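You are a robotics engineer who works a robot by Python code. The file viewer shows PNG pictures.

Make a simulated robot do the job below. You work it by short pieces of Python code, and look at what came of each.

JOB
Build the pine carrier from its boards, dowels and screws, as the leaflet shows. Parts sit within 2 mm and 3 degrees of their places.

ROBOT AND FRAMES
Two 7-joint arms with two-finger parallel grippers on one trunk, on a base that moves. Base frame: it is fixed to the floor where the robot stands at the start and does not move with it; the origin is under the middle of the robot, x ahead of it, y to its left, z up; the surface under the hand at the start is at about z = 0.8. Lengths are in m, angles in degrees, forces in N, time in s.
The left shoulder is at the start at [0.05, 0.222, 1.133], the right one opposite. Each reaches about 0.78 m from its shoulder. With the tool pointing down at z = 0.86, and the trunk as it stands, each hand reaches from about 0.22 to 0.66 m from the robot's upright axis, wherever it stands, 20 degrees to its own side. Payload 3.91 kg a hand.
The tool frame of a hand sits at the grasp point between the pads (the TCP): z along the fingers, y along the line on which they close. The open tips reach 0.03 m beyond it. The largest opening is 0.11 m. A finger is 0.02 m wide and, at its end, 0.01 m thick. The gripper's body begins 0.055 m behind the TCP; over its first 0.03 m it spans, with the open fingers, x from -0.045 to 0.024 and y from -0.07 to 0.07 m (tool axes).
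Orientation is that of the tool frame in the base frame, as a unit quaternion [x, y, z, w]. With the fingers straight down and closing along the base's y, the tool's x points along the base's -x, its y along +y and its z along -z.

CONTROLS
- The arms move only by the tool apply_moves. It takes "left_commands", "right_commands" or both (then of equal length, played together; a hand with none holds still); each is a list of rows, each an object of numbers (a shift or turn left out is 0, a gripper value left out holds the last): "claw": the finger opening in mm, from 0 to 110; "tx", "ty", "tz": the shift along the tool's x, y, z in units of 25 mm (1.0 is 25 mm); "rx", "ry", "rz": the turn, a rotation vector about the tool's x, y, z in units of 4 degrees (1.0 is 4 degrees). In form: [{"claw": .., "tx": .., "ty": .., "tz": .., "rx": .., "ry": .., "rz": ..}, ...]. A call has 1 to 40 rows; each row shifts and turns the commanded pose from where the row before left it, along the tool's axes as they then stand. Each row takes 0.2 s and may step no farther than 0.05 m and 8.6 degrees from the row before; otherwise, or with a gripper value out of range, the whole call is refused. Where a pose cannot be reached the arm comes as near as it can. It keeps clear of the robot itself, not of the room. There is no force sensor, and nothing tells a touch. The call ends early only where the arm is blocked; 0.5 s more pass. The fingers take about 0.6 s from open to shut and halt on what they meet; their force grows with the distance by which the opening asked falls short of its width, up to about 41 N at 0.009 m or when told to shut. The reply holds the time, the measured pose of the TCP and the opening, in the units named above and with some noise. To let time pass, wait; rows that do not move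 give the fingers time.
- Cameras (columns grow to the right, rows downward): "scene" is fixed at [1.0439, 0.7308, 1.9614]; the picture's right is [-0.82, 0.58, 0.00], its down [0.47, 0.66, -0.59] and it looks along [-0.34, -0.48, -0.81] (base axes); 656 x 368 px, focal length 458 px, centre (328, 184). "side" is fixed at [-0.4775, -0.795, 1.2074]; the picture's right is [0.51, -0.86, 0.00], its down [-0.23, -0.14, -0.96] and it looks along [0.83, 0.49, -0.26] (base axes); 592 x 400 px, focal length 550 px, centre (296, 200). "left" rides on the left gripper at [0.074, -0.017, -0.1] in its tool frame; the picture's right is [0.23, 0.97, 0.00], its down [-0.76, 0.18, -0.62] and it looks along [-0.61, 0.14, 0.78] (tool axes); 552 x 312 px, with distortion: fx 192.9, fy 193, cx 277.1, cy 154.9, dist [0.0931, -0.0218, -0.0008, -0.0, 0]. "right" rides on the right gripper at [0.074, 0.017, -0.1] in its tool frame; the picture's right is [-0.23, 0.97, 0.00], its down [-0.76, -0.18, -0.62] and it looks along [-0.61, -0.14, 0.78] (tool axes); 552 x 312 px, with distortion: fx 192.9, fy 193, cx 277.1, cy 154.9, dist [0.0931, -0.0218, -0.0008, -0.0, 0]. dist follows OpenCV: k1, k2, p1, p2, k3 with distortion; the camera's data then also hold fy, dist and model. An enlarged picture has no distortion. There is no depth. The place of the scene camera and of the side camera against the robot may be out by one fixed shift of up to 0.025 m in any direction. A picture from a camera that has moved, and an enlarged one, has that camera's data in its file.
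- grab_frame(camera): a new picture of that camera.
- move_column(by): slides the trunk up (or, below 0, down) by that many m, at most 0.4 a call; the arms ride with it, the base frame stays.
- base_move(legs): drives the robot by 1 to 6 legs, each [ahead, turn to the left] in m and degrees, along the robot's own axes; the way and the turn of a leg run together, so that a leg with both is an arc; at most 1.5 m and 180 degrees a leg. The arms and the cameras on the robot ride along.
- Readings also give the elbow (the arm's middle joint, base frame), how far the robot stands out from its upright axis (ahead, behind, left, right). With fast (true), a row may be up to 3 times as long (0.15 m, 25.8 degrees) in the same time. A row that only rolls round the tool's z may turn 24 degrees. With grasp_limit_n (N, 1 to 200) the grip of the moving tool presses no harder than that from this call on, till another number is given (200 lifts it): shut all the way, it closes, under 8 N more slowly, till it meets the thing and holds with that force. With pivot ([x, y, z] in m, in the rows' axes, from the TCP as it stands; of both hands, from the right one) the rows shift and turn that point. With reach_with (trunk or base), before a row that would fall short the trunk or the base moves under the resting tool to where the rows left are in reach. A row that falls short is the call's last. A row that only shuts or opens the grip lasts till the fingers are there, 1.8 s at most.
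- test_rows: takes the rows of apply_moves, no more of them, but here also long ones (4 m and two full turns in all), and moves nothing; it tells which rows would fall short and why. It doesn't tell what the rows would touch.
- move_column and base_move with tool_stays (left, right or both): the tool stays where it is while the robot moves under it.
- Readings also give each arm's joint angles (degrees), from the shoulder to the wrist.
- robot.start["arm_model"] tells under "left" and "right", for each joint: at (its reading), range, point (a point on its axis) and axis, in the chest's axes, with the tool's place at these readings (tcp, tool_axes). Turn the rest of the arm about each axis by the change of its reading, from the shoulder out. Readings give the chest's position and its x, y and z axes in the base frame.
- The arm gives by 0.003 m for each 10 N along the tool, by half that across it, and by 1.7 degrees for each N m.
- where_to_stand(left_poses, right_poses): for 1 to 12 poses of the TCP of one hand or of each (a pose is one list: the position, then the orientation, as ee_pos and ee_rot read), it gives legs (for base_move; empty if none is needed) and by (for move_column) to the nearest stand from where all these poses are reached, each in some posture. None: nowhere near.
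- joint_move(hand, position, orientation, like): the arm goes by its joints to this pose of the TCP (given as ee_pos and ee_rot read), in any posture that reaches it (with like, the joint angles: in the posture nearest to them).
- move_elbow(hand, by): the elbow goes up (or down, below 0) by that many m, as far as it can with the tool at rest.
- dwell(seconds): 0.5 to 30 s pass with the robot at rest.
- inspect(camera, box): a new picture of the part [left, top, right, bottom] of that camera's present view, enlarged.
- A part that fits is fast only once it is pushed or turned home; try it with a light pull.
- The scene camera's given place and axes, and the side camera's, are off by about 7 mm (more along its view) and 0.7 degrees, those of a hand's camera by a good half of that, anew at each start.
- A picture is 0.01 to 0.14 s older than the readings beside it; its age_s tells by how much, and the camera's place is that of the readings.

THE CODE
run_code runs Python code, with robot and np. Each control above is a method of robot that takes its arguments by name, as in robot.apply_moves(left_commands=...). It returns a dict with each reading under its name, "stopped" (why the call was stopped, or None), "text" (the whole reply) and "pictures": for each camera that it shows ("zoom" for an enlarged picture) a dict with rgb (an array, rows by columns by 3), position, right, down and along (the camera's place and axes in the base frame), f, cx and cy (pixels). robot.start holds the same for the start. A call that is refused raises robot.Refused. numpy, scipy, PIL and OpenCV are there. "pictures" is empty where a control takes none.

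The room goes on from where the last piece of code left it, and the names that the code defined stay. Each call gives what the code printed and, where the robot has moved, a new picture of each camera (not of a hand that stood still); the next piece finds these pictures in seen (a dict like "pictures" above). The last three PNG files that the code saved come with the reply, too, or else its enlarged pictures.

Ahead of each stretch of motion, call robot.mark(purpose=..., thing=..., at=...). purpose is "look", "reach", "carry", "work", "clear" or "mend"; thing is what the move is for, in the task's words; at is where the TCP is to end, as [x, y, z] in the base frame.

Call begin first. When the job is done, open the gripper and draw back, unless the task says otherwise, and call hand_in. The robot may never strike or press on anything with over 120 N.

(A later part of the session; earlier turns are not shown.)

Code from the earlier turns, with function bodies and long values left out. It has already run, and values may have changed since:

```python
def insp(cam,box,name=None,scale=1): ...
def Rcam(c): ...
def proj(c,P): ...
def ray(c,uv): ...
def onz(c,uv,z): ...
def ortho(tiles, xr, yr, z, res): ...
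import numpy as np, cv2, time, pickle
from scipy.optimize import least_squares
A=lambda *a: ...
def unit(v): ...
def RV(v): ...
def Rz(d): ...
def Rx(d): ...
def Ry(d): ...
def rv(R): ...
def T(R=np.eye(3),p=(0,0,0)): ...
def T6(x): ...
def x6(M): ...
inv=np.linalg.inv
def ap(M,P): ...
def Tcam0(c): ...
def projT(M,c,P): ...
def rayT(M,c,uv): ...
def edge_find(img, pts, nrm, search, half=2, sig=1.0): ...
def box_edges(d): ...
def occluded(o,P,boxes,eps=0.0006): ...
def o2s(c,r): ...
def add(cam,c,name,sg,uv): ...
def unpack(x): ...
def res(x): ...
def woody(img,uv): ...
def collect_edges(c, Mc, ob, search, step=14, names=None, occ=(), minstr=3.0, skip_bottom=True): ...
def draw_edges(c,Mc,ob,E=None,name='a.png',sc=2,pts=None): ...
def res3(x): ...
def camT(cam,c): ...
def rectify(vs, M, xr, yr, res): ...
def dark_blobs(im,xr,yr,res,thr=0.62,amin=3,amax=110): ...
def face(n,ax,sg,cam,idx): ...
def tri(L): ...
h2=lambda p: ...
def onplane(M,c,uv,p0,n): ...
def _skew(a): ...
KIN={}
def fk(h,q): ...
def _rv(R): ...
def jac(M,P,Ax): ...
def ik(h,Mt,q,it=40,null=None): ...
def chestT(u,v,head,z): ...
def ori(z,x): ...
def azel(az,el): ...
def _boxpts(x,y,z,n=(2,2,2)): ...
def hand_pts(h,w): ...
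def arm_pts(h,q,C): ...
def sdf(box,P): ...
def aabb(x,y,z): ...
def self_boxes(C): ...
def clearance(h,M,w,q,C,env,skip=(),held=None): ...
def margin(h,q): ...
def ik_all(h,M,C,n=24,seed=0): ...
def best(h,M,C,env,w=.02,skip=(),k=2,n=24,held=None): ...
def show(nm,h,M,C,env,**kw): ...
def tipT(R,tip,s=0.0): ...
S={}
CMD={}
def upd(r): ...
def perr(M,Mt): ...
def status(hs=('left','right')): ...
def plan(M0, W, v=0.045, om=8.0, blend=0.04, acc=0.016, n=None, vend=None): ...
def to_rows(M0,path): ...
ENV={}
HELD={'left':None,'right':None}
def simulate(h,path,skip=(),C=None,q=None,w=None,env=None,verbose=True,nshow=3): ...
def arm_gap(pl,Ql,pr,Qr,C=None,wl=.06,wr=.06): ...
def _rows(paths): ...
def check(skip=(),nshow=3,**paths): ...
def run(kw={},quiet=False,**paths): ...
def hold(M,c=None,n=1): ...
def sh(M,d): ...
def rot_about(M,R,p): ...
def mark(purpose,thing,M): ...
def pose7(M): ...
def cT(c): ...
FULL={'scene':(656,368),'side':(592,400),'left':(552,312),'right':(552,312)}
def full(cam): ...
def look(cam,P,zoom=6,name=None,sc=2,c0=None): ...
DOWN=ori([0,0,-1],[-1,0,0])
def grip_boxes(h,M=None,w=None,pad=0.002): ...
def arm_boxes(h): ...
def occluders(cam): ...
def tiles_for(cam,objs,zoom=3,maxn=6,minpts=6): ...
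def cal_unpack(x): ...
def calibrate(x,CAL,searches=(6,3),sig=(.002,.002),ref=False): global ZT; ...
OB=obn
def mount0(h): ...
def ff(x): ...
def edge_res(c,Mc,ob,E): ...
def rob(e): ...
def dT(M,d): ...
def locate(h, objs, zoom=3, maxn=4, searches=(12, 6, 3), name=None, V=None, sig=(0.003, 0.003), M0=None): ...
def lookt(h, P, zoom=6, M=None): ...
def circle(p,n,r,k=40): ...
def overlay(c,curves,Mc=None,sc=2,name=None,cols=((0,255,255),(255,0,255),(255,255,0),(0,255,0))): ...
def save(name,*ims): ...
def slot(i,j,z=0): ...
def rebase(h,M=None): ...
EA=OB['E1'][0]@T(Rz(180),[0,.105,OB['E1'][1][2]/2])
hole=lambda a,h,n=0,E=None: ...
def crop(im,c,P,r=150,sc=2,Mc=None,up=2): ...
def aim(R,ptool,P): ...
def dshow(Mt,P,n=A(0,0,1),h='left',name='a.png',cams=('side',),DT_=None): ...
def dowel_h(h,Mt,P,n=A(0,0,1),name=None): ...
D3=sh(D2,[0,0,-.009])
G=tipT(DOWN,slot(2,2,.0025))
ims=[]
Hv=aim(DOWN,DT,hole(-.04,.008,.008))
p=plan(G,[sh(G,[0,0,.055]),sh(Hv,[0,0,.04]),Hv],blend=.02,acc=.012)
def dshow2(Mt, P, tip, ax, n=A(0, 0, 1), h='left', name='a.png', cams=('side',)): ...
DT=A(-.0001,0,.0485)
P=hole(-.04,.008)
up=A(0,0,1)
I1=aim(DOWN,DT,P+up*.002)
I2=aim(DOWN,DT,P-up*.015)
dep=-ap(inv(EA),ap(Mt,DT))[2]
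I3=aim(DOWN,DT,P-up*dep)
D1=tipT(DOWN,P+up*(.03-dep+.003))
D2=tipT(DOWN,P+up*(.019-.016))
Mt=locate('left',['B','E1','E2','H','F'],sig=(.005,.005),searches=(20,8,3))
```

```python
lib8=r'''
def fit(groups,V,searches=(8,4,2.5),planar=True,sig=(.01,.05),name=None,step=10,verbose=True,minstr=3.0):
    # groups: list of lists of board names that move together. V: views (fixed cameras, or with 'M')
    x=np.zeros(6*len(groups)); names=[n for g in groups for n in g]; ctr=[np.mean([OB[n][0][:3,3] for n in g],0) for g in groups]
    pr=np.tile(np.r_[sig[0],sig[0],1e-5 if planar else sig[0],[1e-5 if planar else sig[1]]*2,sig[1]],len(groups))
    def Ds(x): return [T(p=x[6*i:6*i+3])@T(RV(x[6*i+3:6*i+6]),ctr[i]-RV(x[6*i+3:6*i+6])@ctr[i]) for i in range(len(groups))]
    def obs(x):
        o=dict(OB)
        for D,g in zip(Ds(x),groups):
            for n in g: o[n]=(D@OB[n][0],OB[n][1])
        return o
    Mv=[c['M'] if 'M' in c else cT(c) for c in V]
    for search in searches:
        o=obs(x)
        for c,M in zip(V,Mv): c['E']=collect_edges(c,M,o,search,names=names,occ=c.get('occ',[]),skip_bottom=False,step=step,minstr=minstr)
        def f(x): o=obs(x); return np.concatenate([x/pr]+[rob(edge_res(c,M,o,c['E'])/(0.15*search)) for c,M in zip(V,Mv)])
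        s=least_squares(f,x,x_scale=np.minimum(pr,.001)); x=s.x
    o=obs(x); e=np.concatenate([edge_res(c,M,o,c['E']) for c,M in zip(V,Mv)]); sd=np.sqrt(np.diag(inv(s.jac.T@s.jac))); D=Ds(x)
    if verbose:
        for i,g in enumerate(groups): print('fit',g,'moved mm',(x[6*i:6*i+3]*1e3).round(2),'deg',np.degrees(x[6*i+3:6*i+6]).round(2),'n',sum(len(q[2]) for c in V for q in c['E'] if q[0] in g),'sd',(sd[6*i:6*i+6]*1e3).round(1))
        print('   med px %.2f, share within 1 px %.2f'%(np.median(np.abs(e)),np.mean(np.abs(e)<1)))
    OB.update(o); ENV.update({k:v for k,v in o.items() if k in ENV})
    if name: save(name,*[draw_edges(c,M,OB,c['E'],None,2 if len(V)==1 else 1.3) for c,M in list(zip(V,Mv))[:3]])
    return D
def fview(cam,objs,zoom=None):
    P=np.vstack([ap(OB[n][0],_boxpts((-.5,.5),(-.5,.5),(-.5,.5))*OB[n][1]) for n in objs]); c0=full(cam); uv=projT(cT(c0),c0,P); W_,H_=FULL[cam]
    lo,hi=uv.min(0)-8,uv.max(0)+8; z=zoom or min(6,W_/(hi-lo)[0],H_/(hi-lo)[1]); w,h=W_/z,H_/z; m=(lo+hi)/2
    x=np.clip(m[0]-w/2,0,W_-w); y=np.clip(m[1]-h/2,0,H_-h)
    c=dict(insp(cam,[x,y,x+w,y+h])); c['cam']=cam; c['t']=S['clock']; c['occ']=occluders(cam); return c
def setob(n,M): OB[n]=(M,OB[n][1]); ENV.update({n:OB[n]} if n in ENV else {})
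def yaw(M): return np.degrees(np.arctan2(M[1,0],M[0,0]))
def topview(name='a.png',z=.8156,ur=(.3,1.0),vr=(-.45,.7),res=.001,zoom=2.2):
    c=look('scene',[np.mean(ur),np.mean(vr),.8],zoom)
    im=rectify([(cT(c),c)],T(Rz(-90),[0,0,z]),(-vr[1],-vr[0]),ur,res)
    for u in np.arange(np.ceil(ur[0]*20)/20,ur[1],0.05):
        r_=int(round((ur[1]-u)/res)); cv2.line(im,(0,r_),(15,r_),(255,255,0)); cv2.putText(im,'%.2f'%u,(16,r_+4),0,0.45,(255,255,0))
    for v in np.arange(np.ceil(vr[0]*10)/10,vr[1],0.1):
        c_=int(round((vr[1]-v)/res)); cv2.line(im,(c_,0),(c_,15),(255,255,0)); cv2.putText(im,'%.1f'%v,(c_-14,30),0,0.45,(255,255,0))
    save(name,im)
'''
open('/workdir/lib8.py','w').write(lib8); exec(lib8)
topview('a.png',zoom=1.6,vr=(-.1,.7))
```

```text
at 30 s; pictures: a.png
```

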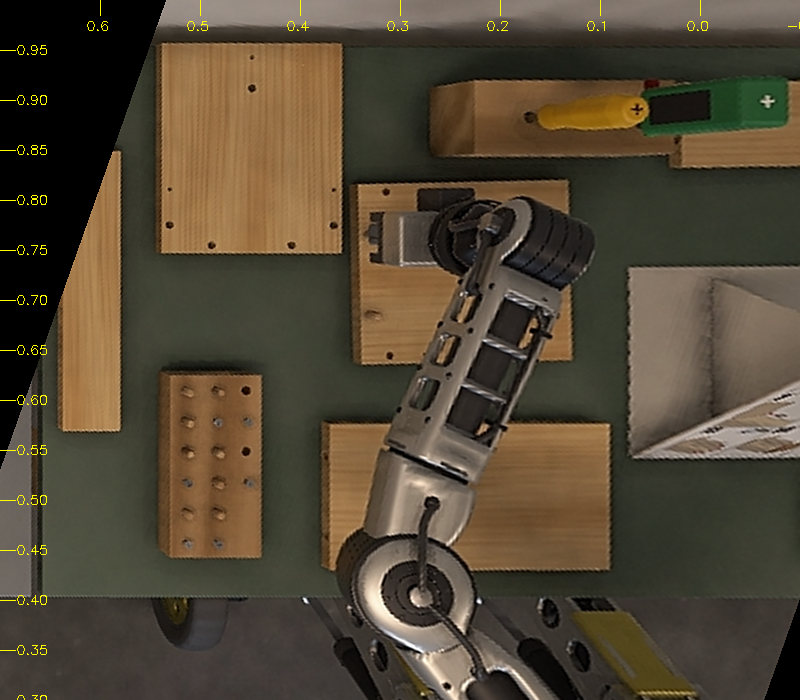

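```python
setob('E2',T(Rz(0),[.852,.449,OB['E2'][0][2,3]]))
fit([['E2']],[fview('scene',['E2'])],searches=(14,6,3))
fit([['F']],[fview('scene',['F']),fview('side',['F'])])
fit([['E1']],[fview('scene',['E1']),fview('side',['E1'])])
ENV['dA']=(EA@T(p=[0,.008,.0095]),A(.088,.008,.019))
Fc=OB['F'][0][:3,3]
K0=tipT(DOWN,[Fc[0]+.0731+.017,Fc[1],.8045]); K1=tipT(DOWN,[Fc[0]+.0731+.0098-.075,Fc[1],.8045])
mark('reach','floor board',K0)
p=plan(CMD['left'],[sh(CMD['left'],[0,0,.05]),(sh(K0,[0,0,.05]),90),K0],blend=.02,acc=.012)
p2=plan(K0,[K1],v=.014,acc=.006)
check(left=p+p2,skip=(('tip','F'),('tip','dA')))
run(left=p)
Mt=locate('left',['B','E1','E2','H','F']); print('true-cmd',perr(Mt,K0))
rebase('left')
mark('carry','floor board',K1)
run(left=plan(CMD['left'],[K1],v=.014,acc=.006))
```

```text
fit ['E2'] moved mm [-0.09  0.15  0.  ] deg [-0.  -0.  -0.1] n 128 sd [0.1 0.  0.  0.  0.  0.6]
   med px 0.07, share within 1 px 1.00
fit ['F'] moved mm [0.15 0.   0.  ] deg [-0.    0.   -0.07] n 166 sd [0.1 0.1 0.  0.  0.  0.7]
   med px 0.18, share within 1 px 0.90
fit ['E1'] moved mm [-0.05  0.24  0.  ] deg [ 0.   -0.   -0.02] n 100 sd [0.1 0.1 0.  0.  0.  0.9]
   med px 0.19, share within 1 px 0.99
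left 18 rows; ik err 0.0 mm; limit margin (13, 4, 17); q end [ 50.  54. -73. 131.  63. -93.  73.] clear [(4, 'tip', 'bench', 9), (13, 'finger', 'F', 10), (14, 'tip', 'E1', 0)]
arm gap (0.284, 'wrist', 'body', 16)
test_rows: every row is in reach 
left joints allow a turn about the tool's z of : [240.0, -120.0]
left [0.5941 0.2322 0.8365] w 90.7 q [ 56.  48. -70. 115.  67. -93.  63.] err mm [0.9 0.6 2. ] deg [0.11 0.02 0.07]
chest [0.212  0.0509 1.1337] head -0.22 t 32.7
locate left seen-read mm [ 0.28 -1.    0.82] deg [-0.1   0.08 -0.13] n 207 med 0.10 sd [0.03 0.1  0.04 0.48 0.61 0.25]
true-cmd (array([ 1.1534, -0.4151,  2.8249]), array([ 0.0182,  0.0993, -0.0663]))
left joints allow a turn about the tool's z of : [250.0, -110.0]
left [0.511  0.2358 0.8345] w 90.7 q [ 50.  55. -73. 132.  63. -92.  74.] err mm [-0.1  4.3  0. ] deg [0.11 0.02 0.07]
chest [0.2122 0.0516 1.1362] head -0.22 t 34.7
at 35 s; pictures: scene, left, side, 239_zoom.png, 240_zoom.png, 241_zoom.png
```

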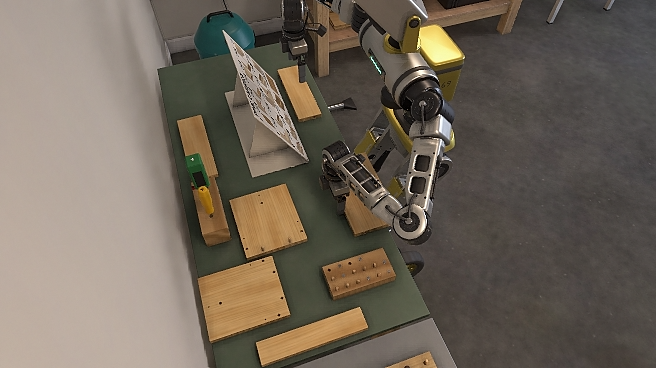

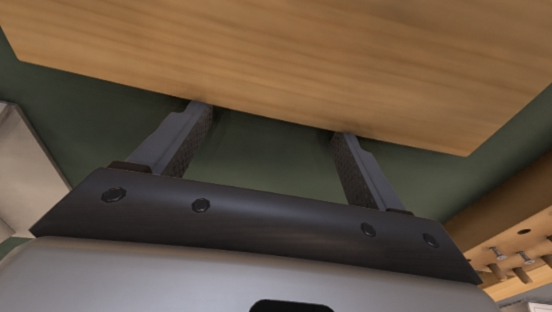

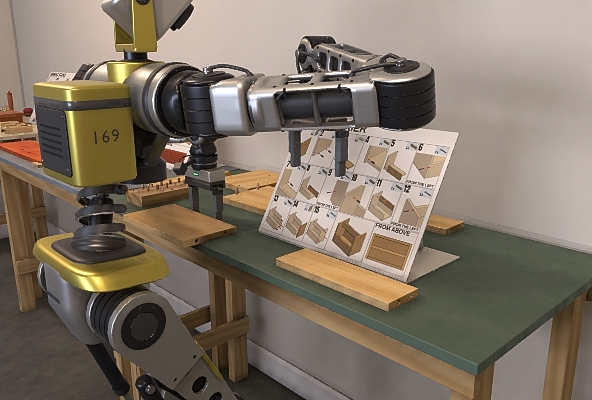

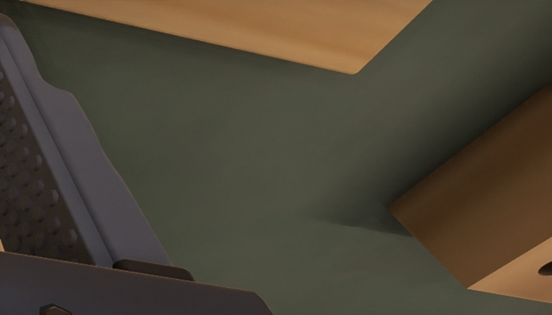

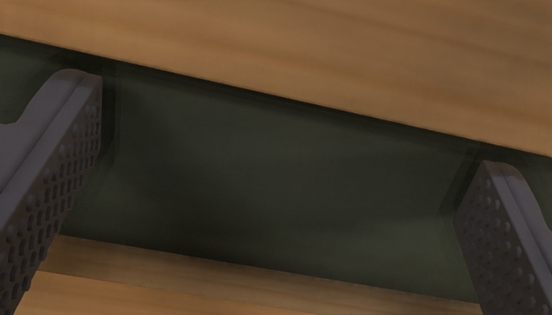

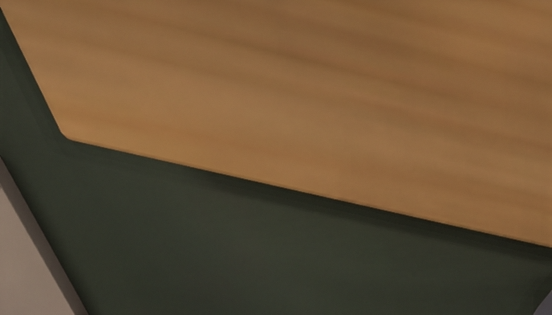

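```python
_print=print
_insp0=insp
setob('F',sh(OB['F'][0],[-.075,0,0]))
fit([['F']],[fview('scene',['F']),fview('side',['F'])],searches=(12,6,3))
MF=OB['F'][0]; print(MF[:3,3],yaw(MF))
def pinchR(az,el=0): z=azel(az,el); return ori(z,azel(az-90,0))
RP=pinchR(-35)
tipP=ap(MF,[-.0731+.031,.012,0]); PN=tipT(RP,tipP)
W=[sh(CMD['left'],[.004,0,.03]),(tipT(ori(azel(-80,-45),azel(-170,0)),[.44,.27,.875]),40),tipT(pinchR(-60,-5),[.335,.29,.85]),sh(PN,-RP[:,2]*.06),PN]
p=plan(CMD['left'],W,blend=.03)
Q,L=simulate('left',p,nshow=8)
for q in Q: print(np.degrees(q).round())
check(left=p)
```

```text
fit ['F'] moved mm [0.1  1.41 0.  ] deg [-0.    0.   -0.11] n 154 sd [0.1 0.1 0.  0.  0.  0.6]
   med px 0.18, share within 1 px 0.96
[0.4283 0.233  0.8076] -0.15559304409828892
left 18 rows; ik err 141.1 mm; limit margin (1, 5, 12); q end [  85.  143. -141.  136.  159.  -41.  -39.] clear [(5, 'tip', 'F', 0), (6, 'tip', 'bench', 17), (12, 'finger', 'F', 16), (14, 'body', 'F', 10), (23, 'cam', 'pelvis', 17), (65, 'body', 'thigh', 16), (75, 'body', 'block', 8), (76, 'body', 'pins', 7)]
[ 52.  54. -72. 133.  66. -95.  74.]
[ 52.  60. -68. 136.  70. -90.  73.]
[ 48.  70. -65. 140.  74. -78.  69.]
[ 43.  81. -63. 142.  79. -65.  63.]
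[ 39.  91. -63. 143.  87. -51.  53.]
[ 37. 100. -67. 142. 101. -38.  37.]
[ 37. 107. -75. 141. 122. -32.  12.]
[ 43. 111. -89. 140. 141. -29. -13.]
[  52.  113. -106.  137.  157.  -31.  -36.]
[  71.  119. -129.  134.  157.  -38.  -42.]
[  78.  122. -141.  129.  163.  -46.  -54.]
[  77.  128. -141.  127.  163.  -53.  -54.]
[  78.  134. -141.  125.  163.  -59.  -53.]
[  83.  143. -141.  126.  159.  -61.  -46.]
[  83.  143. -141.  127.  159.  -56.  -44.]
[  84.  143. -141.  130.  159.  -49.  -41.]
[  84.  143. -141.  134.  159.  -44.  -39.]
[  85.  143. -141.  136.  159.  -41.  -39.]
left 18 rows; ik err 141.1 mm; limit margin (1, 5, 12); q end [  85.  143. -141.  136.  159.  -41.  -39.] clear [(5, 'tip', 'F', 0), (6, 'tip', 'bench', 17), (12, 'finger', 'F', 16)]
arm gap (0.28, 'wrist', 'body', 0)
test_rows: left hand would fall short: row 12, 13, 14, 15, 16, 17, 18 (row 12: joint 3, 5 at its end (1 is at the shoulder); short by 0.01 m and 4.0 degrees; another posture of the arm reaches the last pose; with reach_with the robot looks for a place from which the rows are in reach)
at 35 s; pictures: scene, side, 244_zoom.png, 245_zoom.png
```

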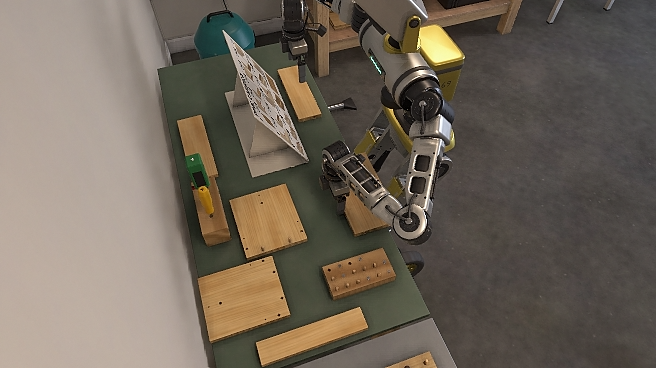

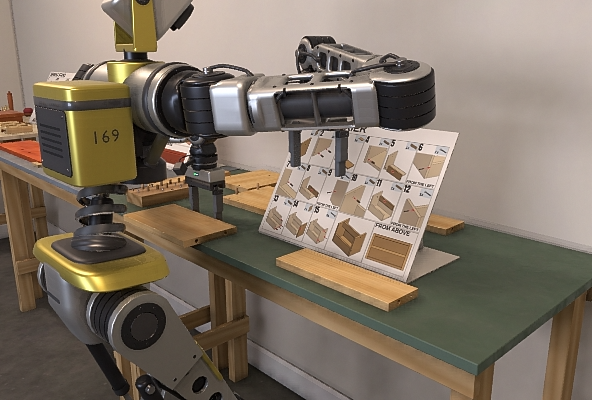

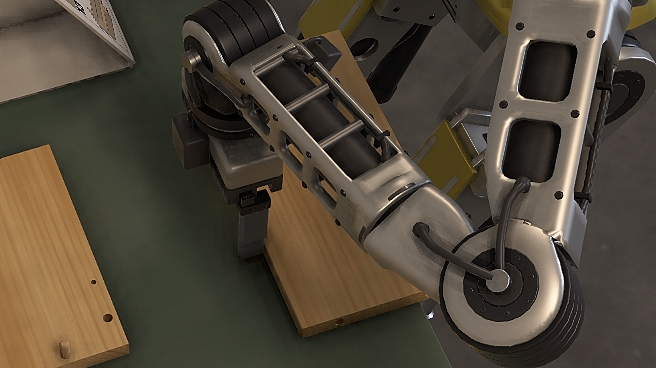

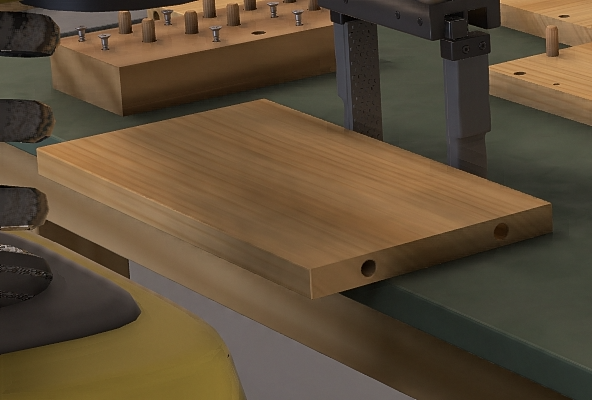

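```python
lib9=r'''
def fkN(h,Q):
    k=KIN[h]; N=len(Q); R=np.tile(np.eye(3),(N,1,1)); t=np.zeros((N,3)); P=np.zeros((N,7,3)); Ax=np.zeros((N,7,3))
    for i in range(7):
        P[:,i]=R@k['p'][i]+t; Ax[:,i]=R@k['a'][i]; d=(Q[:,i]-k['q0'][i])[:,None,None]
        Ri=np.eye(3)+np.sin(d)*k['K'][i]+(1-np.cos(d))*k['K2'][i]
        t=t+np.einsum('nij,nj->ni',R,k['p'][i]-Ri@k['p'][i]); R=R@Ri
    return R@k['T0'][:3,:3],R@k['T0'][:3,3]+t,P,Ax
def other_boxes(h,M=None,q=None,w=None):
    o='right' if h=='left' else 'left'; keep=(S[o],S[o+'q'])
    if M is not None: S[o],S[o+'q']=M,q
    B=grip_boxes(o,S[o],w)+arm_boxes(o); S[o],S[o+'q']=keep
    return {'other%d'%i:b for i,b in enumerate(B)}
def lite_pts(h,w):
    s=-1 if h=='left' else 1; L=[];R=[]
    def add(p,r): p=np.atleast_2d(p); L.append(p); R.extend([r]*len(p))
    add(_boxpts((-.015,.015),(-.06,.06),(-.095,-.065),(2,4,2)),.011); add([[-.038,0,-.092],[-.033,0,-.068]],.02); add([[.082,s*.02,-.117]],.023); add([[0,0,-.135]],.042)
    for sg in (-1,1):
        add([[a,sg*(w/2+.005),.025] for a in (-.005,.005)],.006); add([[0,sg*(w/2+.008),b] for b in (0,-.03)],.012)
    return np.vstack(L),A(R)
def optpath(h,q0,Mg,qg=None,w=.06,mg=.03,N=14,C=None,env=None,held=None,level=None,via=None,skip=(),lm=12,null=1.0,other=None,nfev=60,wrot=.12):
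    # joint path from q0 to the pose Mg; level=(tool vector, max tilt deg, bench vector); via={fraction:position}
    C=S['C'] if C is None else C; E={k:v for k,v in (ENV if env is None else env).items() if k not in skip}; E.update(other_boxes(h) if other is None else other); SB=self_boxes(C)
    hp,hr=lite_pts(h,w); held=HELD[h] if held is None else held
    if held is not None: hp=np.vstack([hp,held]); hr=np.r_[hr,np.zeros(len(held))]
    lim=KIN[h]['lim']; Mc=inv(C)@Mg; Rc,tc=C[:3,:3],C[:3,3]; ar=A([.055,.055,.065,.047,.047,.047,.047,.052]); rad=np.r_[hr,ar]; nh=len(hp)
    def dist(R,t,P):
        X=np.concatenate([np.einsum('nij,kj->nki',R,hp)+t[:,None],np.stack([P[:,1]+(P[:,3]-P[:,1])*f for f in (.5,.75,1)]+[P[:,3]+(P[:,5]-P[:,3])*f for f in (.2,.4,.6,.8,1)],1)],1)@Rc.T+tc
        F=X.reshape(-1,3); d=np.min([sdf(b,F) for b in E.values()],0).reshape(len(R),-1); ds=np.min([sdf(b,F) for b in SB.values()],0).reshape(len(R),-1)+.008; ds[:,nh:nh+2]=9
        return np.minimum(d,ds)-rad,X
    if qg is None: qg=[q for q in ik_all(h,Mg,C,30)]
    elif np.ndim(qg)==1: qg=[ik(h,Mc,np.radians(qg),60)[0]]
    if not len(qg): print('no goal posture'); return None
    grp={}
    for q in qg:
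        key=(q[5]>0,q[1]>np.pi/2,round((q[6]+q[4]*np.cos(q[5]))/2.5)); c=np.linalg.norm(q-q0)
        if key not in grp or c<grp[key][0]: grp[key]=(c,q)
    cands=[q for c,q in sorted(grp.values(),key=lambda a:a[0])][:3]; out=[]
    for qg in cands:
        R,t,P,_=fkN(h,np.array([q0,qg])); d0,X0=dist(R,t,P); d0[1,nh:]=mg
        def f(x):
            Q=np.vstack([q0,x.reshape(N,7)]); Qm=(Q[1:]+Q[:-1])/2; R,t,P,Ax=fkN(h,np.vstack([Q,Qm])); d,X=dist(R,t,P)
            need=np.minimum(mg,np.minimum(d0[0]+.45*np.linalg.norm(X-X0[0],axis=2),d0[1]+.45*np.linalg.norm(X-X0[1],axis=2))); pen=np.maximum(need-d,0)*12
            J=np.concatenate([np.cross(Ax[N+1:],t[N+1:,None]-P[N+1:]),Ax[N+1:]*.25],2); nv=np.linalg.svd(J)[0][:,:,6]; dq=np.diff(Q,axis=0); nul=nv*(nv*dq).sum(1)[:,None]
            r=[pen[1:N+1],pen[N+1:],np.diff(t[:N+1],axis=0),(R[1:N+1]-R[:N]).reshape(N,9)*wrot,dq*.07,nul*null,np.maximum(np.radians(lm)-np.minimum(Q[1:]-lim[:,0],lim[:,1]-Q[1:]),0)*1.5]
            if level is not None:
                v=(R[1:N+1]@A(level[0]))@Rc.T; r.append(np.maximum(np.arccos(np.clip(v@A(level[2]),-1,1))-np.radians(level[1]),0)[:,None]*2)
            g=np.zeros((N,6)); g[-1]=np.r_[t[N]-Mc[:3,3],_rv(R[N]@Mc[:3,:3].T)*.25]*30
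            for fr,pv in (via or {}).items(): i=int(round(fr*N)); g[i-1,:3]=(t[i]@Rc.T+tc-A(pv))*2
            return np.concatenate(r+[g],1).ravel()
        x=(q0+(qg-q0)*np.linspace(0,1,N+1)[1:,None]).ravel(); m=len(f(x))//N; sp=np.zeros((N*m,N*7),bool)
        for i in range(N): sp[i*m:(i+1)*m,max(0,i-1)*7:(i+1)*7]=True
        def jacf(x):
            f0=f(x); J=np.zeros(sp.shape)
            for par in range(2):
                for j in range(7):
                    cols=np.arange(par,N,2)*7+j; xx=x.copy(); xx[cols]+=1e-5; df=(f(xx)-f0)/1e-5
                    for c in cols: J[sp[:,c],c]=df[sp[:,c]]
            return J,f0
        lam=1e-2
        for it in range(nfev):
            J,f0=jacf(x); k=np.abs(J).any(1); J=J[k]; H=J.T@J; g=J.T@f0[k]; c0=f0@f0
            for _ in range(8):
                xn=x-np.linalg.solve(H+lam*np.eye(len(x)),g); fn=f(xn)
                if fn@fn<c0: lam=max(lam/3,1e-5); x=xn; break
                lam*=5
            else: break
            if c0-fn@fn<1e-4*c0 and it>8: break
        fn=f(x); Q=np.vstack([q0,x.reshape(N,7)]); out.append((fn@fn,Q))
    out.sort(key=lambda a:a[0]); c,Q=out[0]; R,t,P,_=fkN(h,Q)
    print('optpath',h,'costs',[round(o[0],3) for o in out],'len %.2f'%np.linalg.norm(np.diff(t,axis=0),axis=1).sum(),'q end',np.degrees(Q[-1]).round())
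    S[h+'optq']=Q[-1]
    return [C@T(R[i],t[i]) for i in range(1,N)]+[Mg.copy()]
def q_at(h,M,q=None,C=None,M0=None):
    C=S['C'] if C is None else C; q=S[h+'q'] if q is None else q; M0=C@fk(h,q)[0]
    for Mi,_ in plan(M0,[M]): q=ik(h,inv(C)@Mi,q)[0]
    return q
def route(h,Mg,pre=(),post=(),claw=None,claw_at=0,w=None,qg=None,**kw):
    # waypoints: pre, an optimised way to Mg, post
    q=S[h+'q']
    for m in pre: q=q_at(h,m[0] if isinstance(m,tuple) else m,q,kw.get('C'))
    w=w if w is not None else max(S[h+'w'],(claw or 0)/1e3)
    W=optpath(h,q,Mg,qg,w=w,**kw)
    if claw is not None: W[claw_at]=(W[claw_at],claw)
    return list(pre)+W+list(post)
'''
open('/workdir/lib9.py','w').write(lib9); exec(lib9)
t0=time.time()
PRE=sh(PN,-RP[:,2]*.05)
W=route('left',PRE,pre=[sh(CMD['left'],[.004,0,.025])],post=[PN],claw=40,w=.05)
print(time.time()-t0)
p=plan(CMD['left'],W,blend=.02)
Q,L=simulate('left',p,nshow=8)
for q,(M,c) in zip(Q,p): print(np.degrees(q).round(),M[:3,3].round(3),M[:3,2].round(2))
check(left=p)
```

```text
optpath left costs [np.float64(0.084), np.float64(0.206), np.float64(0.213)] len 0.56 q end [-58. -15.  40. 111. 123. -87. -31.]
15.778814792633057
left 23 rows; ik err 128.0 mm; limit margin (1, 5, 18); q end [  88.  146. -145.  133.  159.  -45.  -42.] clear [(5, 'tip', 'F', 0), (6, 'tip', 'bench', 22), (12, 'finger', 'F', 21), (22, 'body', 'F', 14), (23, 'cam', 'pelvis', 22), (59, 'box', 'bench', 15), (62, 'body', 'bench', 13), (65, 'body', 'thigh', 21)]
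[ 52.  54. -72. 133.  66. -95.  74.] [0.513 0.231 0.85 ] [-0.  0. -1.]
[  55.   49.  -70.  133.   70. -100.   81.] [0.515 0.211 0.874] [-0.01  0.   -1.  ]
[  58.   43.  -66.  132.   77. -102.   90.] [0.511 0.179 0.904] [-0.06 -0.06 -1.  ]
[  59.   42.  -60.  131.   86. -101.   93.] [0.506 0.162 0.936] [-0.12 -0.18 -0.98]
[ 59.  44. -55. 131.  95. -98.  93.] [0.501 0.156 0.964] [-0.18 -0.29 -0.94]
[ 57.  48. -49. 131. 101. -94.  89.] [0.497 0.158 0.982] [-0.22 -0.41 -0.88]
[ 52.  53. -44. 132. 107. -89.  82.] [0.493 0.166 0.995] [-0.24 -0.53 -0.81]
[ 46.  59. -38. 132. 114. -83.  73.] [0.489 0.177 1.004] [-0.26 -0.63 -0.73]
[ 36.  67. -31. 132. 122. -77.  61.] [0.482 0.195 1.007] [-0.26 -0.73 -0.64]
[ 19.  82. -23. 132. 136. -68.  38.] [0.466 0.224 1.002] [-0.25 -0.81 -0.54]
[  8. 105. -33. 132. 160. -58.  -0.] [0.44  0.256 0.984] [-0.22 -0.87 -0.44]
[ 44. 107. -78. 132. 159. -61. -12.] [0.411 0.281 0.963] [-0.14 -0.93 -0.34]
[  60.  111. -104.  129.  161.  -64.  -24.] [0.383 0.299 0.941] [-0.05 -0.97 -0.25]
[  74.  115. -127.  124.  161.  -68.  -34.] [0.357 0.314 0.917] [ 0.05 -0.99 -0.15]
[  86.  119. -145.  118.  161.  -72.  -42.] [0.333 0.323 0.888] [ 0.16 -0.99 -0.07]
[  84.  125. -145.  118.  161.  -71.  -46.] [0.316 0.324 0.854] [ 0.28 -0.96 -0.01]
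[  83.  130. -145.  118.  161.  -70.  -47.] [0.308 0.319 0.831] [ 0.4  -0.92  0.04]
[  86.  136. -145.  119.  160.  -69.  -46.] [0.304 0.311 0.814] [ 0.51 -0.86  0.07]
[  83.  138. -145.  122.  163.  -63.  -49.] [0.309 0.304 0.81 ] [ 0.62 -0.78  0.05]
[  88.  146. -145.  122.  158.  -62.  -44.] [0.314 0.298 0.809] [ 0.72 -0.69  0.02]
[  88.  146. -145.  126.  158.  -53.  -44.] [0.323 0.29  0.808] [ 0.81 -0.59  0.  ]
[  87.  146. -145.  131.  161.  -47.  -45.] [0.349 0.271 0.808] [ 0.82 -0.57  0.  ]
[  88.  146. -145.  133.  159.  -45.  -42.] [0.362 0.262 0.808] [ 0.82 -0.57  0.  ]
left 23 rows; ik err 128.0 mm; limit margin (1, 5, 18); q end [  88.  146. -145.  133.  159.  -45.  -42.] clear [(5, 'tip', 'F', 0), (6, 'tip', 'bench', 22), (12, 'finger', 'F', 21)]
arm gap (0.204, 'body', 'body', 4)
test_rows: every row is in reach
at 35 s; pictures: scene, side
```

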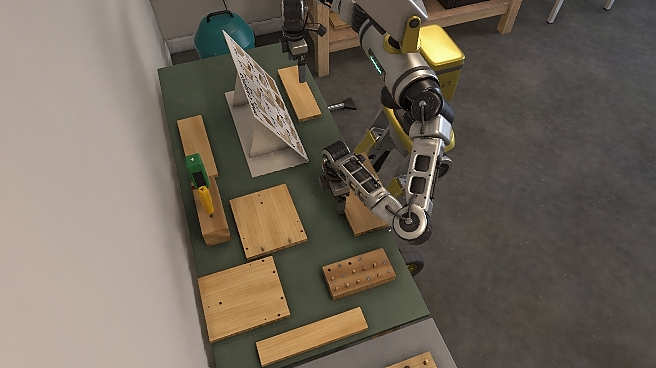

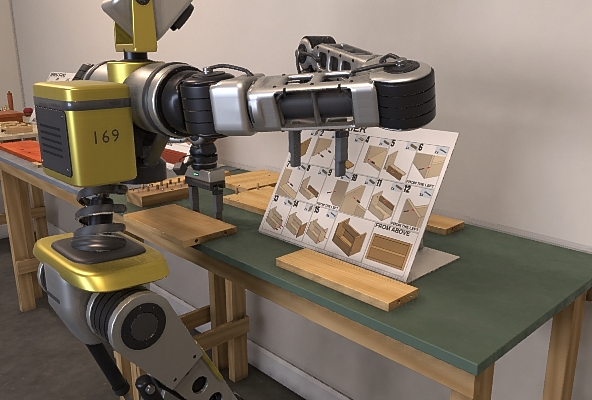

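```python
W=route('left',PRE,pre=[sh(CMD['left'],[.004,0,.025])],post=[PN],claw=40,w=.05,qg=[-25,66,-65,112,55,65,53])
p=plan(CMD['left'],W,blend=.02)
Q,L=simulate('left',p,nshow=8)
for q,(M,c) in zip(Q,p): print(np.degrees(q).round(),M[:3,3].round(3),M[:3,2].round(2))
check(left=p)
```

```text
optpath left costs [np.float64(0.034)] len 0.42 q end [-22.  74. -84. 111.  52.  80.  52.]
left 19 rows; ik err 0.0 mm; limit margin (11, 4, 0); q end [-23.  72. -75. 115.  54.  70.  51.] clear [(5, 'tip', 'F', 0), (6, 'tip', 'bench', 18), (12, 'finger', 'F', 17), (23, 'cam', 'pelvis', 18), (26, 'body', 'F', 9), (41, 'body', 'pins', 10), (42, 'body', 'bench', 9), (44, 'body', 'block', 10)]
[ 52.  54. -72. 133.  66. -94.  74.] [0.514 0.232 0.85 ] [ 0. -0. -1.]
[ 52.  58. -68. 133.  69. -89.  72.] [0.524 0.236 0.863] [ 0.03 -0.09 -1.  ]
[ 50.  64. -65. 132.  71. -80.  68.] [0.537 0.243 0.867] [ 0.07 -0.21 -0.98]
[ 46.  70. -62. 132.  73. -69.  65.] [0.546 0.25  0.871] [ 0.14 -0.31 -0.94]
[ 43.  76. -61. 132.  75. -58.  62.] [0.553 0.257 0.874] [ 0.21 -0.41 -0.89]
[ 39.  81. -61. 132.  76. -45.  60.] [0.558 0.265 0.876] [ 0.3  -0.48 -0.82]
[ 35.  86. -62. 132.  76. -31.  58.] [0.561 0.272 0.877] [ 0.39 -0.54 -0.74]
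[ 31.  90. -65. 132.  75. -17.  57.] [0.558 0.281 0.876] [ 0.48 -0.59 -0.66]
[ -3.  98. -41. 133.  68.   4.  63.] [0.544 0.292 0.877] [ 0.55 -0.63 -0.55]
[-13. 106. -44. 132.  64.  26.  66.] [0.514 0.304 0.884] [ 0.57 -0.69 -0.44]
[-17. 111. -52. 132.  57.  42.  70.] [0.472 0.311 0.892] [ 0.55 -0.76 -0.35]
[-20. 113. -61. 132.  52.  54.  70.] [0.429 0.315 0.899] [ 0.54 -0.79 -0.28]
[-23. 111. -69. 132.  48.  63.  66.] [0.385 0.314 0.9  ] [ 0.55 -0.8  -0.22]
[-26. 104. -75. 130.  46.  69.  61.] [0.343 0.309 0.889] [ 0.6  -0.79 -0.16]
[-29.  94. -80. 124.  45.  73.  56.] [0.307 0.303 0.866] [ 0.65 -0.75 -0.13]
[-29.  82. -80. 115.  47.  76.  54.] [0.302 0.296 0.825] [ 0.74 -0.67 -0.08]
[-27.  75. -78. 112.  51.  78.  53.] [0.323 0.288 0.809] [ 0.81 -0.58 -0.01]
[-24.  73. -76. 114.  53.  73.  52.] [0.349 0.271 0.808] [ 0.82 -0.57  0.  ]
[-23.  72. -75. 115.  54.  70.  51.] [0.362 0.262 0.808] [ 0.82 -0.57  0.  ]
left 19 rows; ik err 0.0 mm; limit margin (11, 4, 0); q end [-23.  72. -75. 115.  54.  70.  51.] clear [(5, 'tip', 'F', 0), (6, 'tip', 'bench', 18), (12, 'finger', 'F', 17)]
arm gap (0.281, 'wrist', 'body', 0)
test_rows: every row is in reach
at 35 s; pictures: scene, side
```

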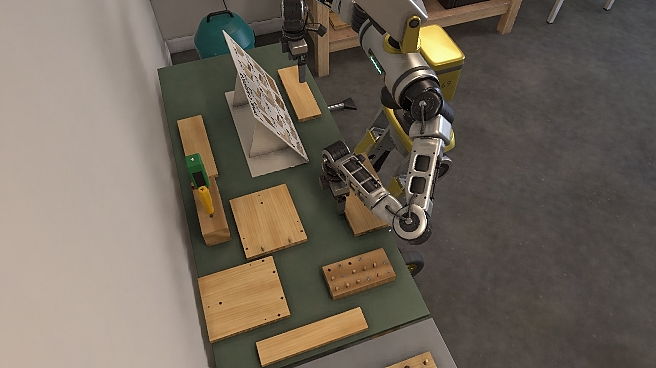

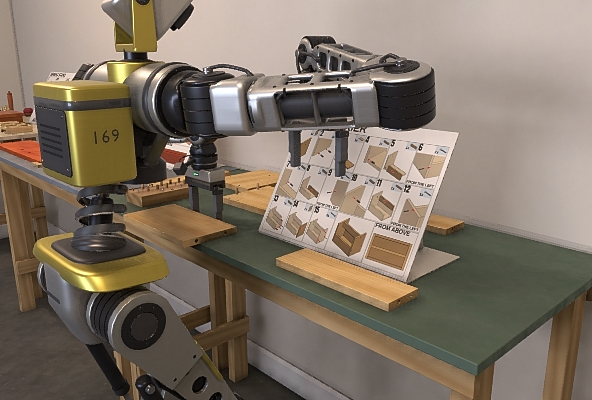

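```python
mark('reach','floor board',PN)
PRE2=sh(PN,-RP[:,2]*.047)
p=plan(CMD['left'],W[:-2]+[PRE2],blend=.02)
check(left=p)
run(left=p)
fit([['F']],[fview('scene',['F']),fview('side',['F'])])
Mt=locate('left',['F','E1','B'],searches=(20,8,3),name='a.png'); print('true-cmd',perr(Mt,PRE2))
```

```text
left 18 rows; ik err 0.0 mm; limit margin (11, 4, 0); q end [-26.  74. -78. 111.  51.  79.  53.] clear [(5, 'tip', 'F', 0), (20, 'tip', 'bench', 0), (26, 'body', 'F', 9)]
arm gap (0.281, 'wrist', 'body', 0)
test_rows: every row is in reach 
left joints allow a turn about the tool's z of : [240.0, -120.0]
left [0.3228 0.2915 0.8066] w 39.7 q [-30.  74. -74. 111.  50.  79.  53.] err mm [-0.3  2.2 -1. ] deg [ 0.04 -0.47  0.24]
chest [0.2128 0.0517 1.1342] head -0.22 t 39.3
fit ['F'] moved mm [-0.25 -0.04  0.01] deg [-0.    0.    0.21] n 199 sd [0.  0.1 0.  0.  0.  0.5]
   med px 0.19, share within 1 px 0.96
locate left seen-read mm [ 0.13  0.   -1.05] deg [ 0.06  0.   -0.01] n 82 med 0.10 sd [0.46 3.   0.11 0.58 3.   2.88]
true-cmd (array([-0.1839,  2.217 , -2.0757]), array([ 0.0934, -0.4694,  0.2322]))
at 39 s; pictures: scene, left, side, a.png
```

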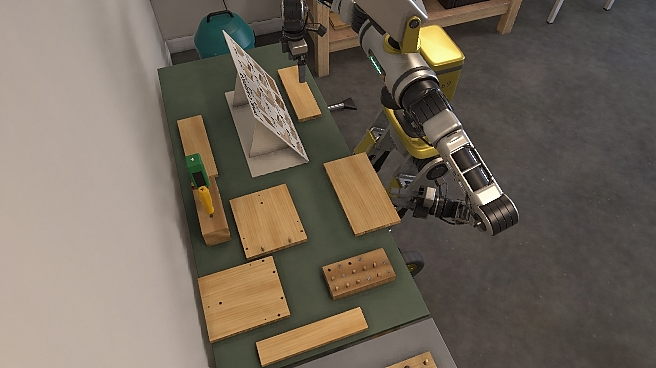

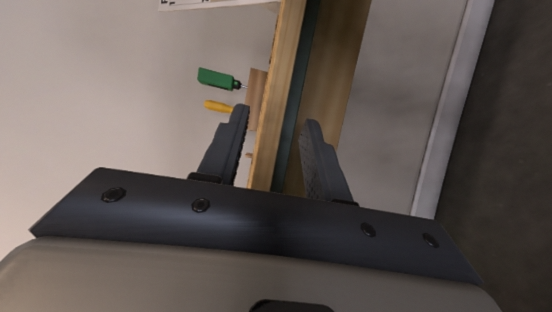

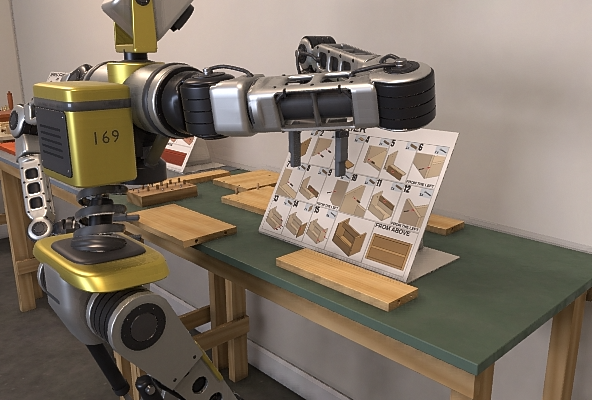

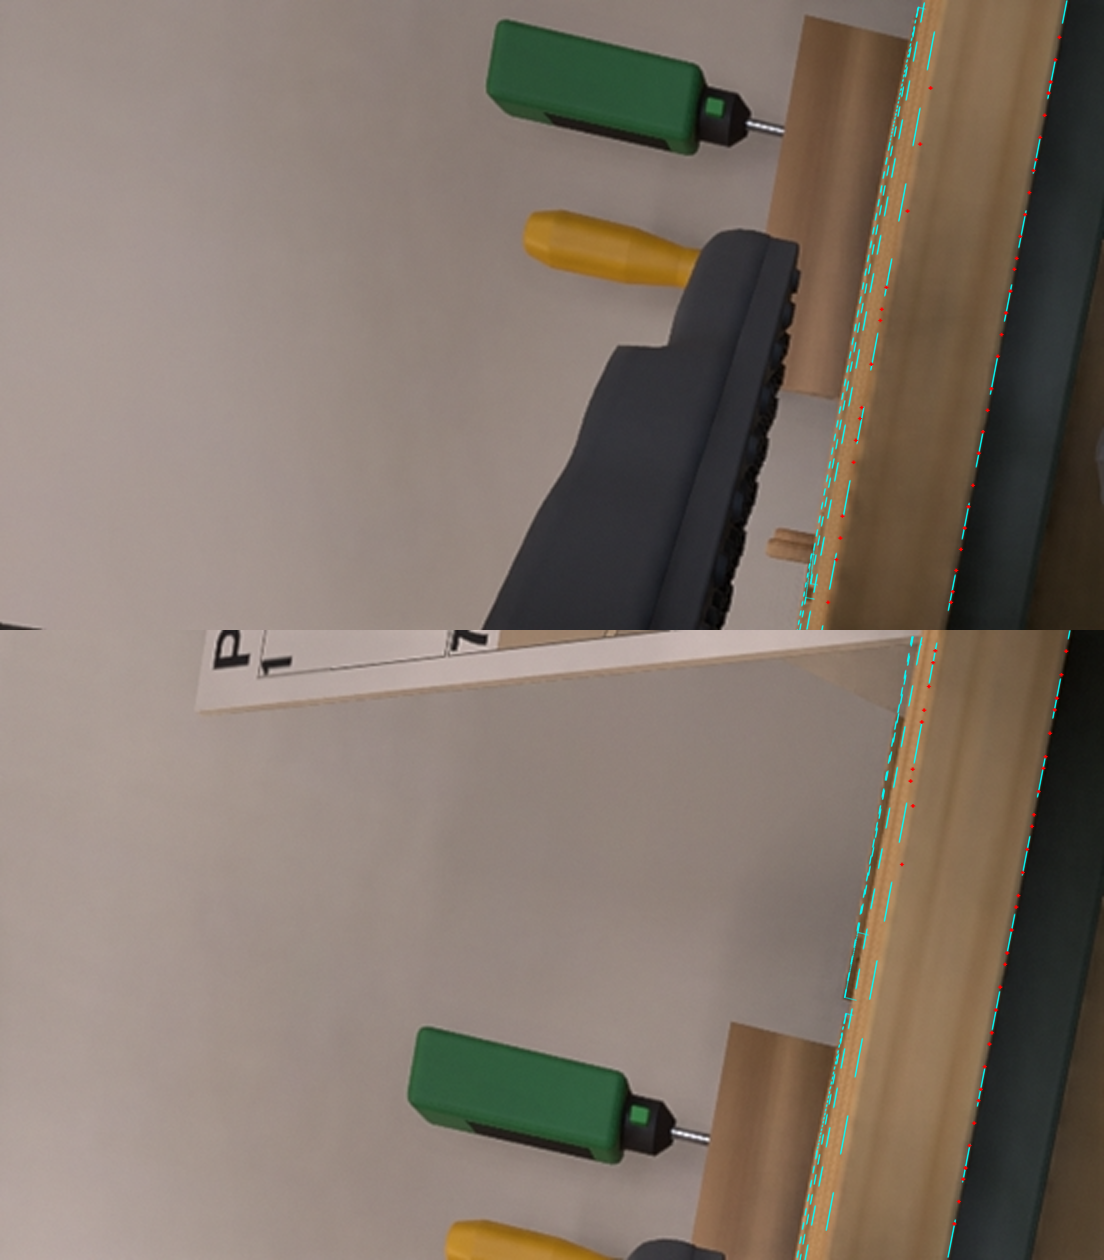

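```python
zd1=lookt('left',[.88,.124,.93],6,Mt); save('b.png',overlay(zd1,[np.array([[.88,.124,z] for z in np.arange(.87,1.04,.01)])],sc=2))
rebase('left'); PN=sh(PN,[0,0,.0003])
run(left=plan(CMD['left'],[PN],acc=.01)+hold(PN,0),quiet=True)
mark('carry','floor board',sh(PN,[0.2,.05,.17]))
L1=sh(PN,[0,0,.025]); run(left=plan(PN,[L1],acc=.008))
GF=inv(PN)@OB['F'][0]
setob('F',L1@GF)
fit([['F']],[fview('scene',['F']),fview('side',['F'])],planar=False,searches=(12,6,3),name='a.png')
GF=inv(CMD['left'])@OB['F'][0]
```

```text
left joints allow a turn about the tool's z of : [250.0, -120.0]
left joints allow a turn about the tool's z of : [230.0, -120.0]
left [0.3603 0.2618 0.834 ] w 15.9 q [-28.  77. -72. 122.  55.  69.  50.] err mm [-1.3 -0.5  1.1] deg [ 0.07  0.74 -0.3 ]
chest [0.2129 0.0517 1.1342] head -0.22 t 42.0
fit ['F'] moved mm [ 0.42 -0.02 -0.02] deg [0.05 0.81 0.04] n 200 sd [0.1 0.1 0.  0.2 0.5 0.7]
   med px 0.12, share within 1 px 0.93
at 42 s; pictures: scene, left, side, b.png, a.png
```

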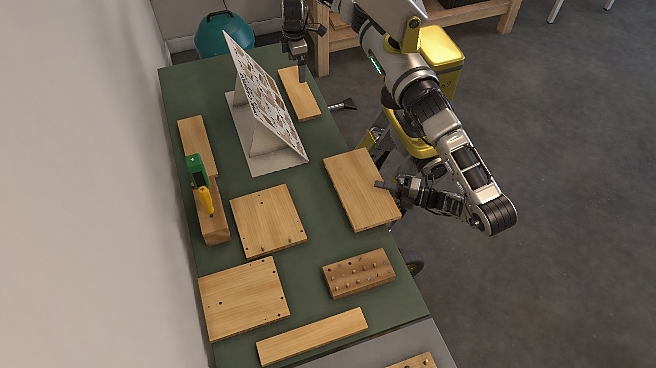

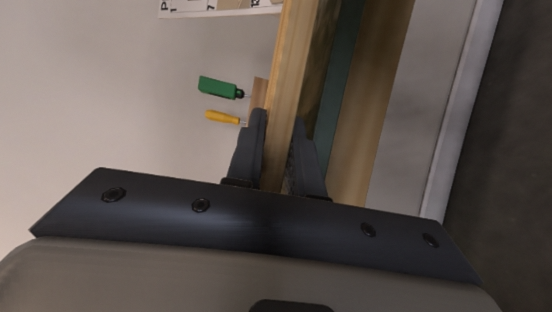

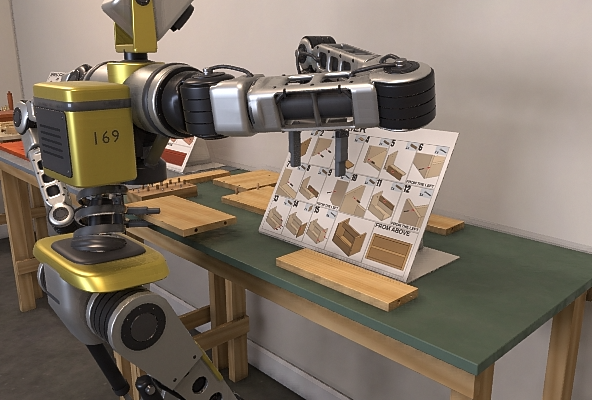

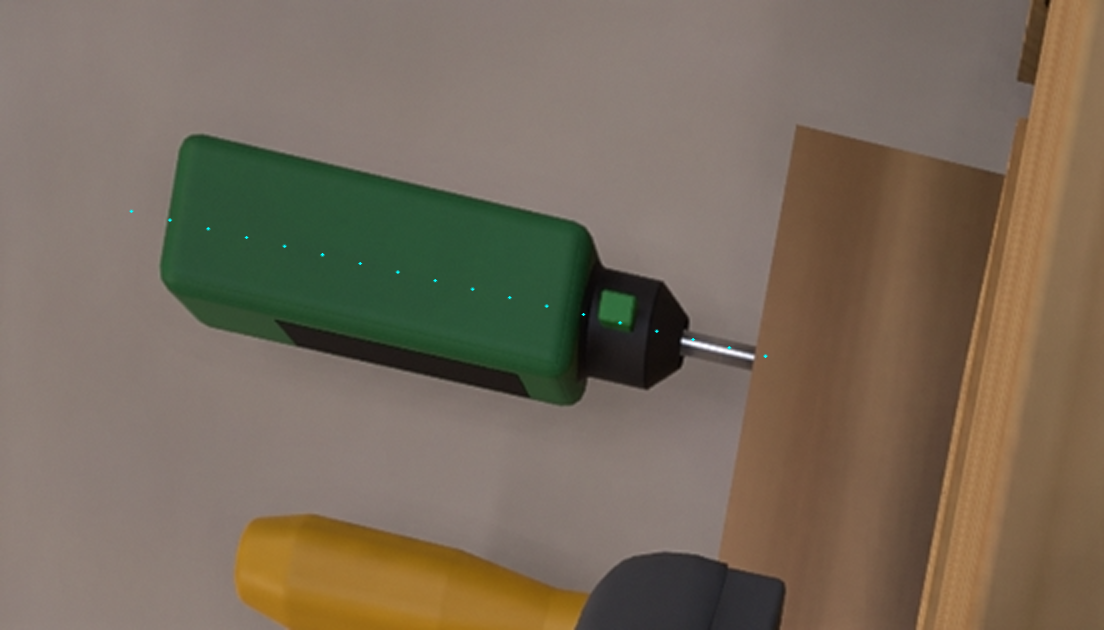

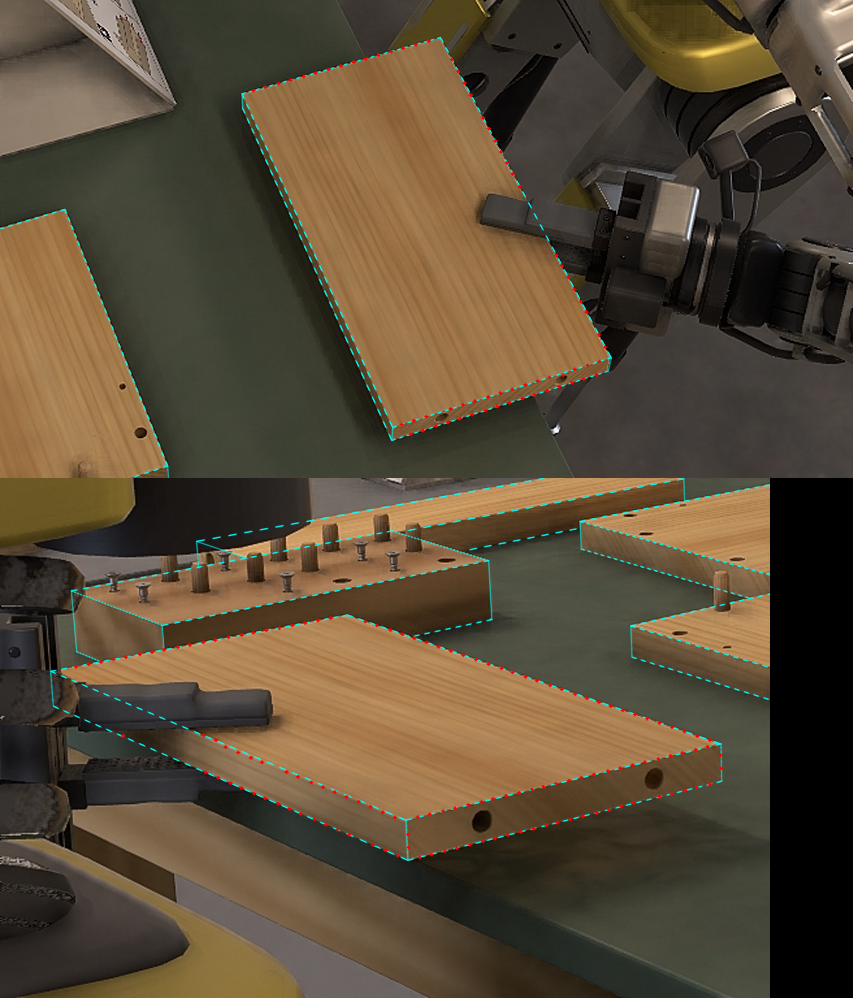

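```python
def boxpts(M,d,n=(3,5,2)): return ap(M,_boxpts((-.5,.5),(-.5,.5),(-.5,.5),n)*d)
EA=OB['E1'][0]@T(Rz(180),[0,.105,OB['E1'][1][2]/2])
ENV.pop('F',None); HELD['left']=boxpts(GF,OB['F'][1])
F_in_EA=T(np.c_[[-1,0,0],[0,0,1],[0,1,0]],[0,.008,.14]); print(np.linalg.det(F_in_EA[:3,:3]))
def Ftool(n): return EA@T(p=[0,0,n])@F_in_EA@inv(GF)
W=route('left',Ftool(.055),post=[Ftool(.029)],qg=[2,32,-6,135,9,-71,28])
p=plan(CMD['left'],W,blend=.02,om=7)
Q,L=simulate('left',p,nshow=8)
check(left=p)
for q,(M,c) in zip(Q,p): print(np.degrees(q).round(),M[:3,3].round(3),M[:3,2].round(2))
```

```text
1.0
optpath left costs [np.float64(0.05)] len 0.42 q end [ 36.  71. -27. 138.  42. -77.  56.]
left 18 rows; ik err 0.0 mm; limit margin (6, 4, 17); q end [ 32.  73. -30. 138.  37. -72.  59.] clear [(11, 'held', 'dA', 17), (23, 'body', 'bench', 2), (24, 'tip', 'bench', 0), (29, 'held', 'E1', 17), (33, 'held', 'sheet', 4), (33, 'held', 'E2', 17), (37, 'finger', 'bench', 1), (38, 'cam', 'pelvis', 0)]
left 18 rows; ik err 0.0 mm; limit margin (6, 4, 17); q end [ 32.  73. -30. 138.  37. -72.  59.] clear [(11, 'held', 'dA', 17), (23, 'body', 'bench', 2), (24, 'tip', 'bench', 0)]
arm gap (0.359, 'tip', 'body', 7)
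test_rows: every row is in reach 
[-27.  80. -71. 124.  54.  68.  51.] [0.368 0.265 0.843] [ 0.8  -0.61 -0.01]
[-25.  87. -70. 128.  54.  65.  54.] [0.382 0.271 0.862] [ 0.74 -0.67 -0.03]
[-21.  96. -66. 131.  54.  60.  61.] [0.408 0.28  0.886] [ 0.67 -0.74 -0.07]
[-17. 102. -59. 131.  52.  54.  71.] [0.447 0.288 0.898] [ 0.6  -0.79 -0.11]
[-13. 104. -51. 129.  49.  47.  80.] [0.489 0.296 0.908] [ 0.55 -0.82 -0.17]
[-11. 105. -42. 129.  49.  36.  84.] [0.53  0.294 0.921] [ 0.54 -0.8  -0.25]
[ -9. 103. -34. 130.  51.  24.  84.] [0.564 0.287 0.934] [ 0.58 -0.76 -0.31]
[ -6.  99. -28. 131.  53.  11.  82.] [0.593 0.282 0.949] [ 0.62 -0.7  -0.36]
[  1.  94. -26. 132.  55.  -2.  77.] [0.617 0.282 0.964] [ 0.67 -0.63 -0.39]
[  9.  90. -28. 132.  51. -12.  78.] [0.635 0.287 0.976] [ 0.72 -0.56 -0.42]
[ 12.  87. -25. 132.  52. -22.  74.] [0.648 0.296 0.986] [ 0.75 -0.48 -0.46]
[ 16.  84. -24. 132.  53. -32.  69.] [0.658 0.305 0.996] [ 0.77 -0.4  -0.5 ]
[ 21.  81. -23. 132.  53. -43.  65.] [0.666 0.313 1.007] [ 0.78 -0.32 -0.53]
[ 27.  77. -24. 132.  52. -53.  60.] [0.672 0.321 1.018] [ 0.79 -0.24 -0.56]
[ 32.  74. -25. 133.  50. -63.  57.] [0.674 0.327 1.029] [ 0.8  -0.15 -0.58]
[ 35.  73. -27. 136.  45. -70.  57.] [0.666 0.33  1.036] [ 0.81 -0.06 -0.58]
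[ 35.  72. -29. 138.  40. -74.  58.] [0.659 0.333 1.029] [ 0.82  0.   -0.58]
[ 32.  73. -30. 138.  37. -72.  59.] [0.659 0.333 1.014] [ 0.82  0.01 -0.57]
at 42 s; pictures: scene, side
```

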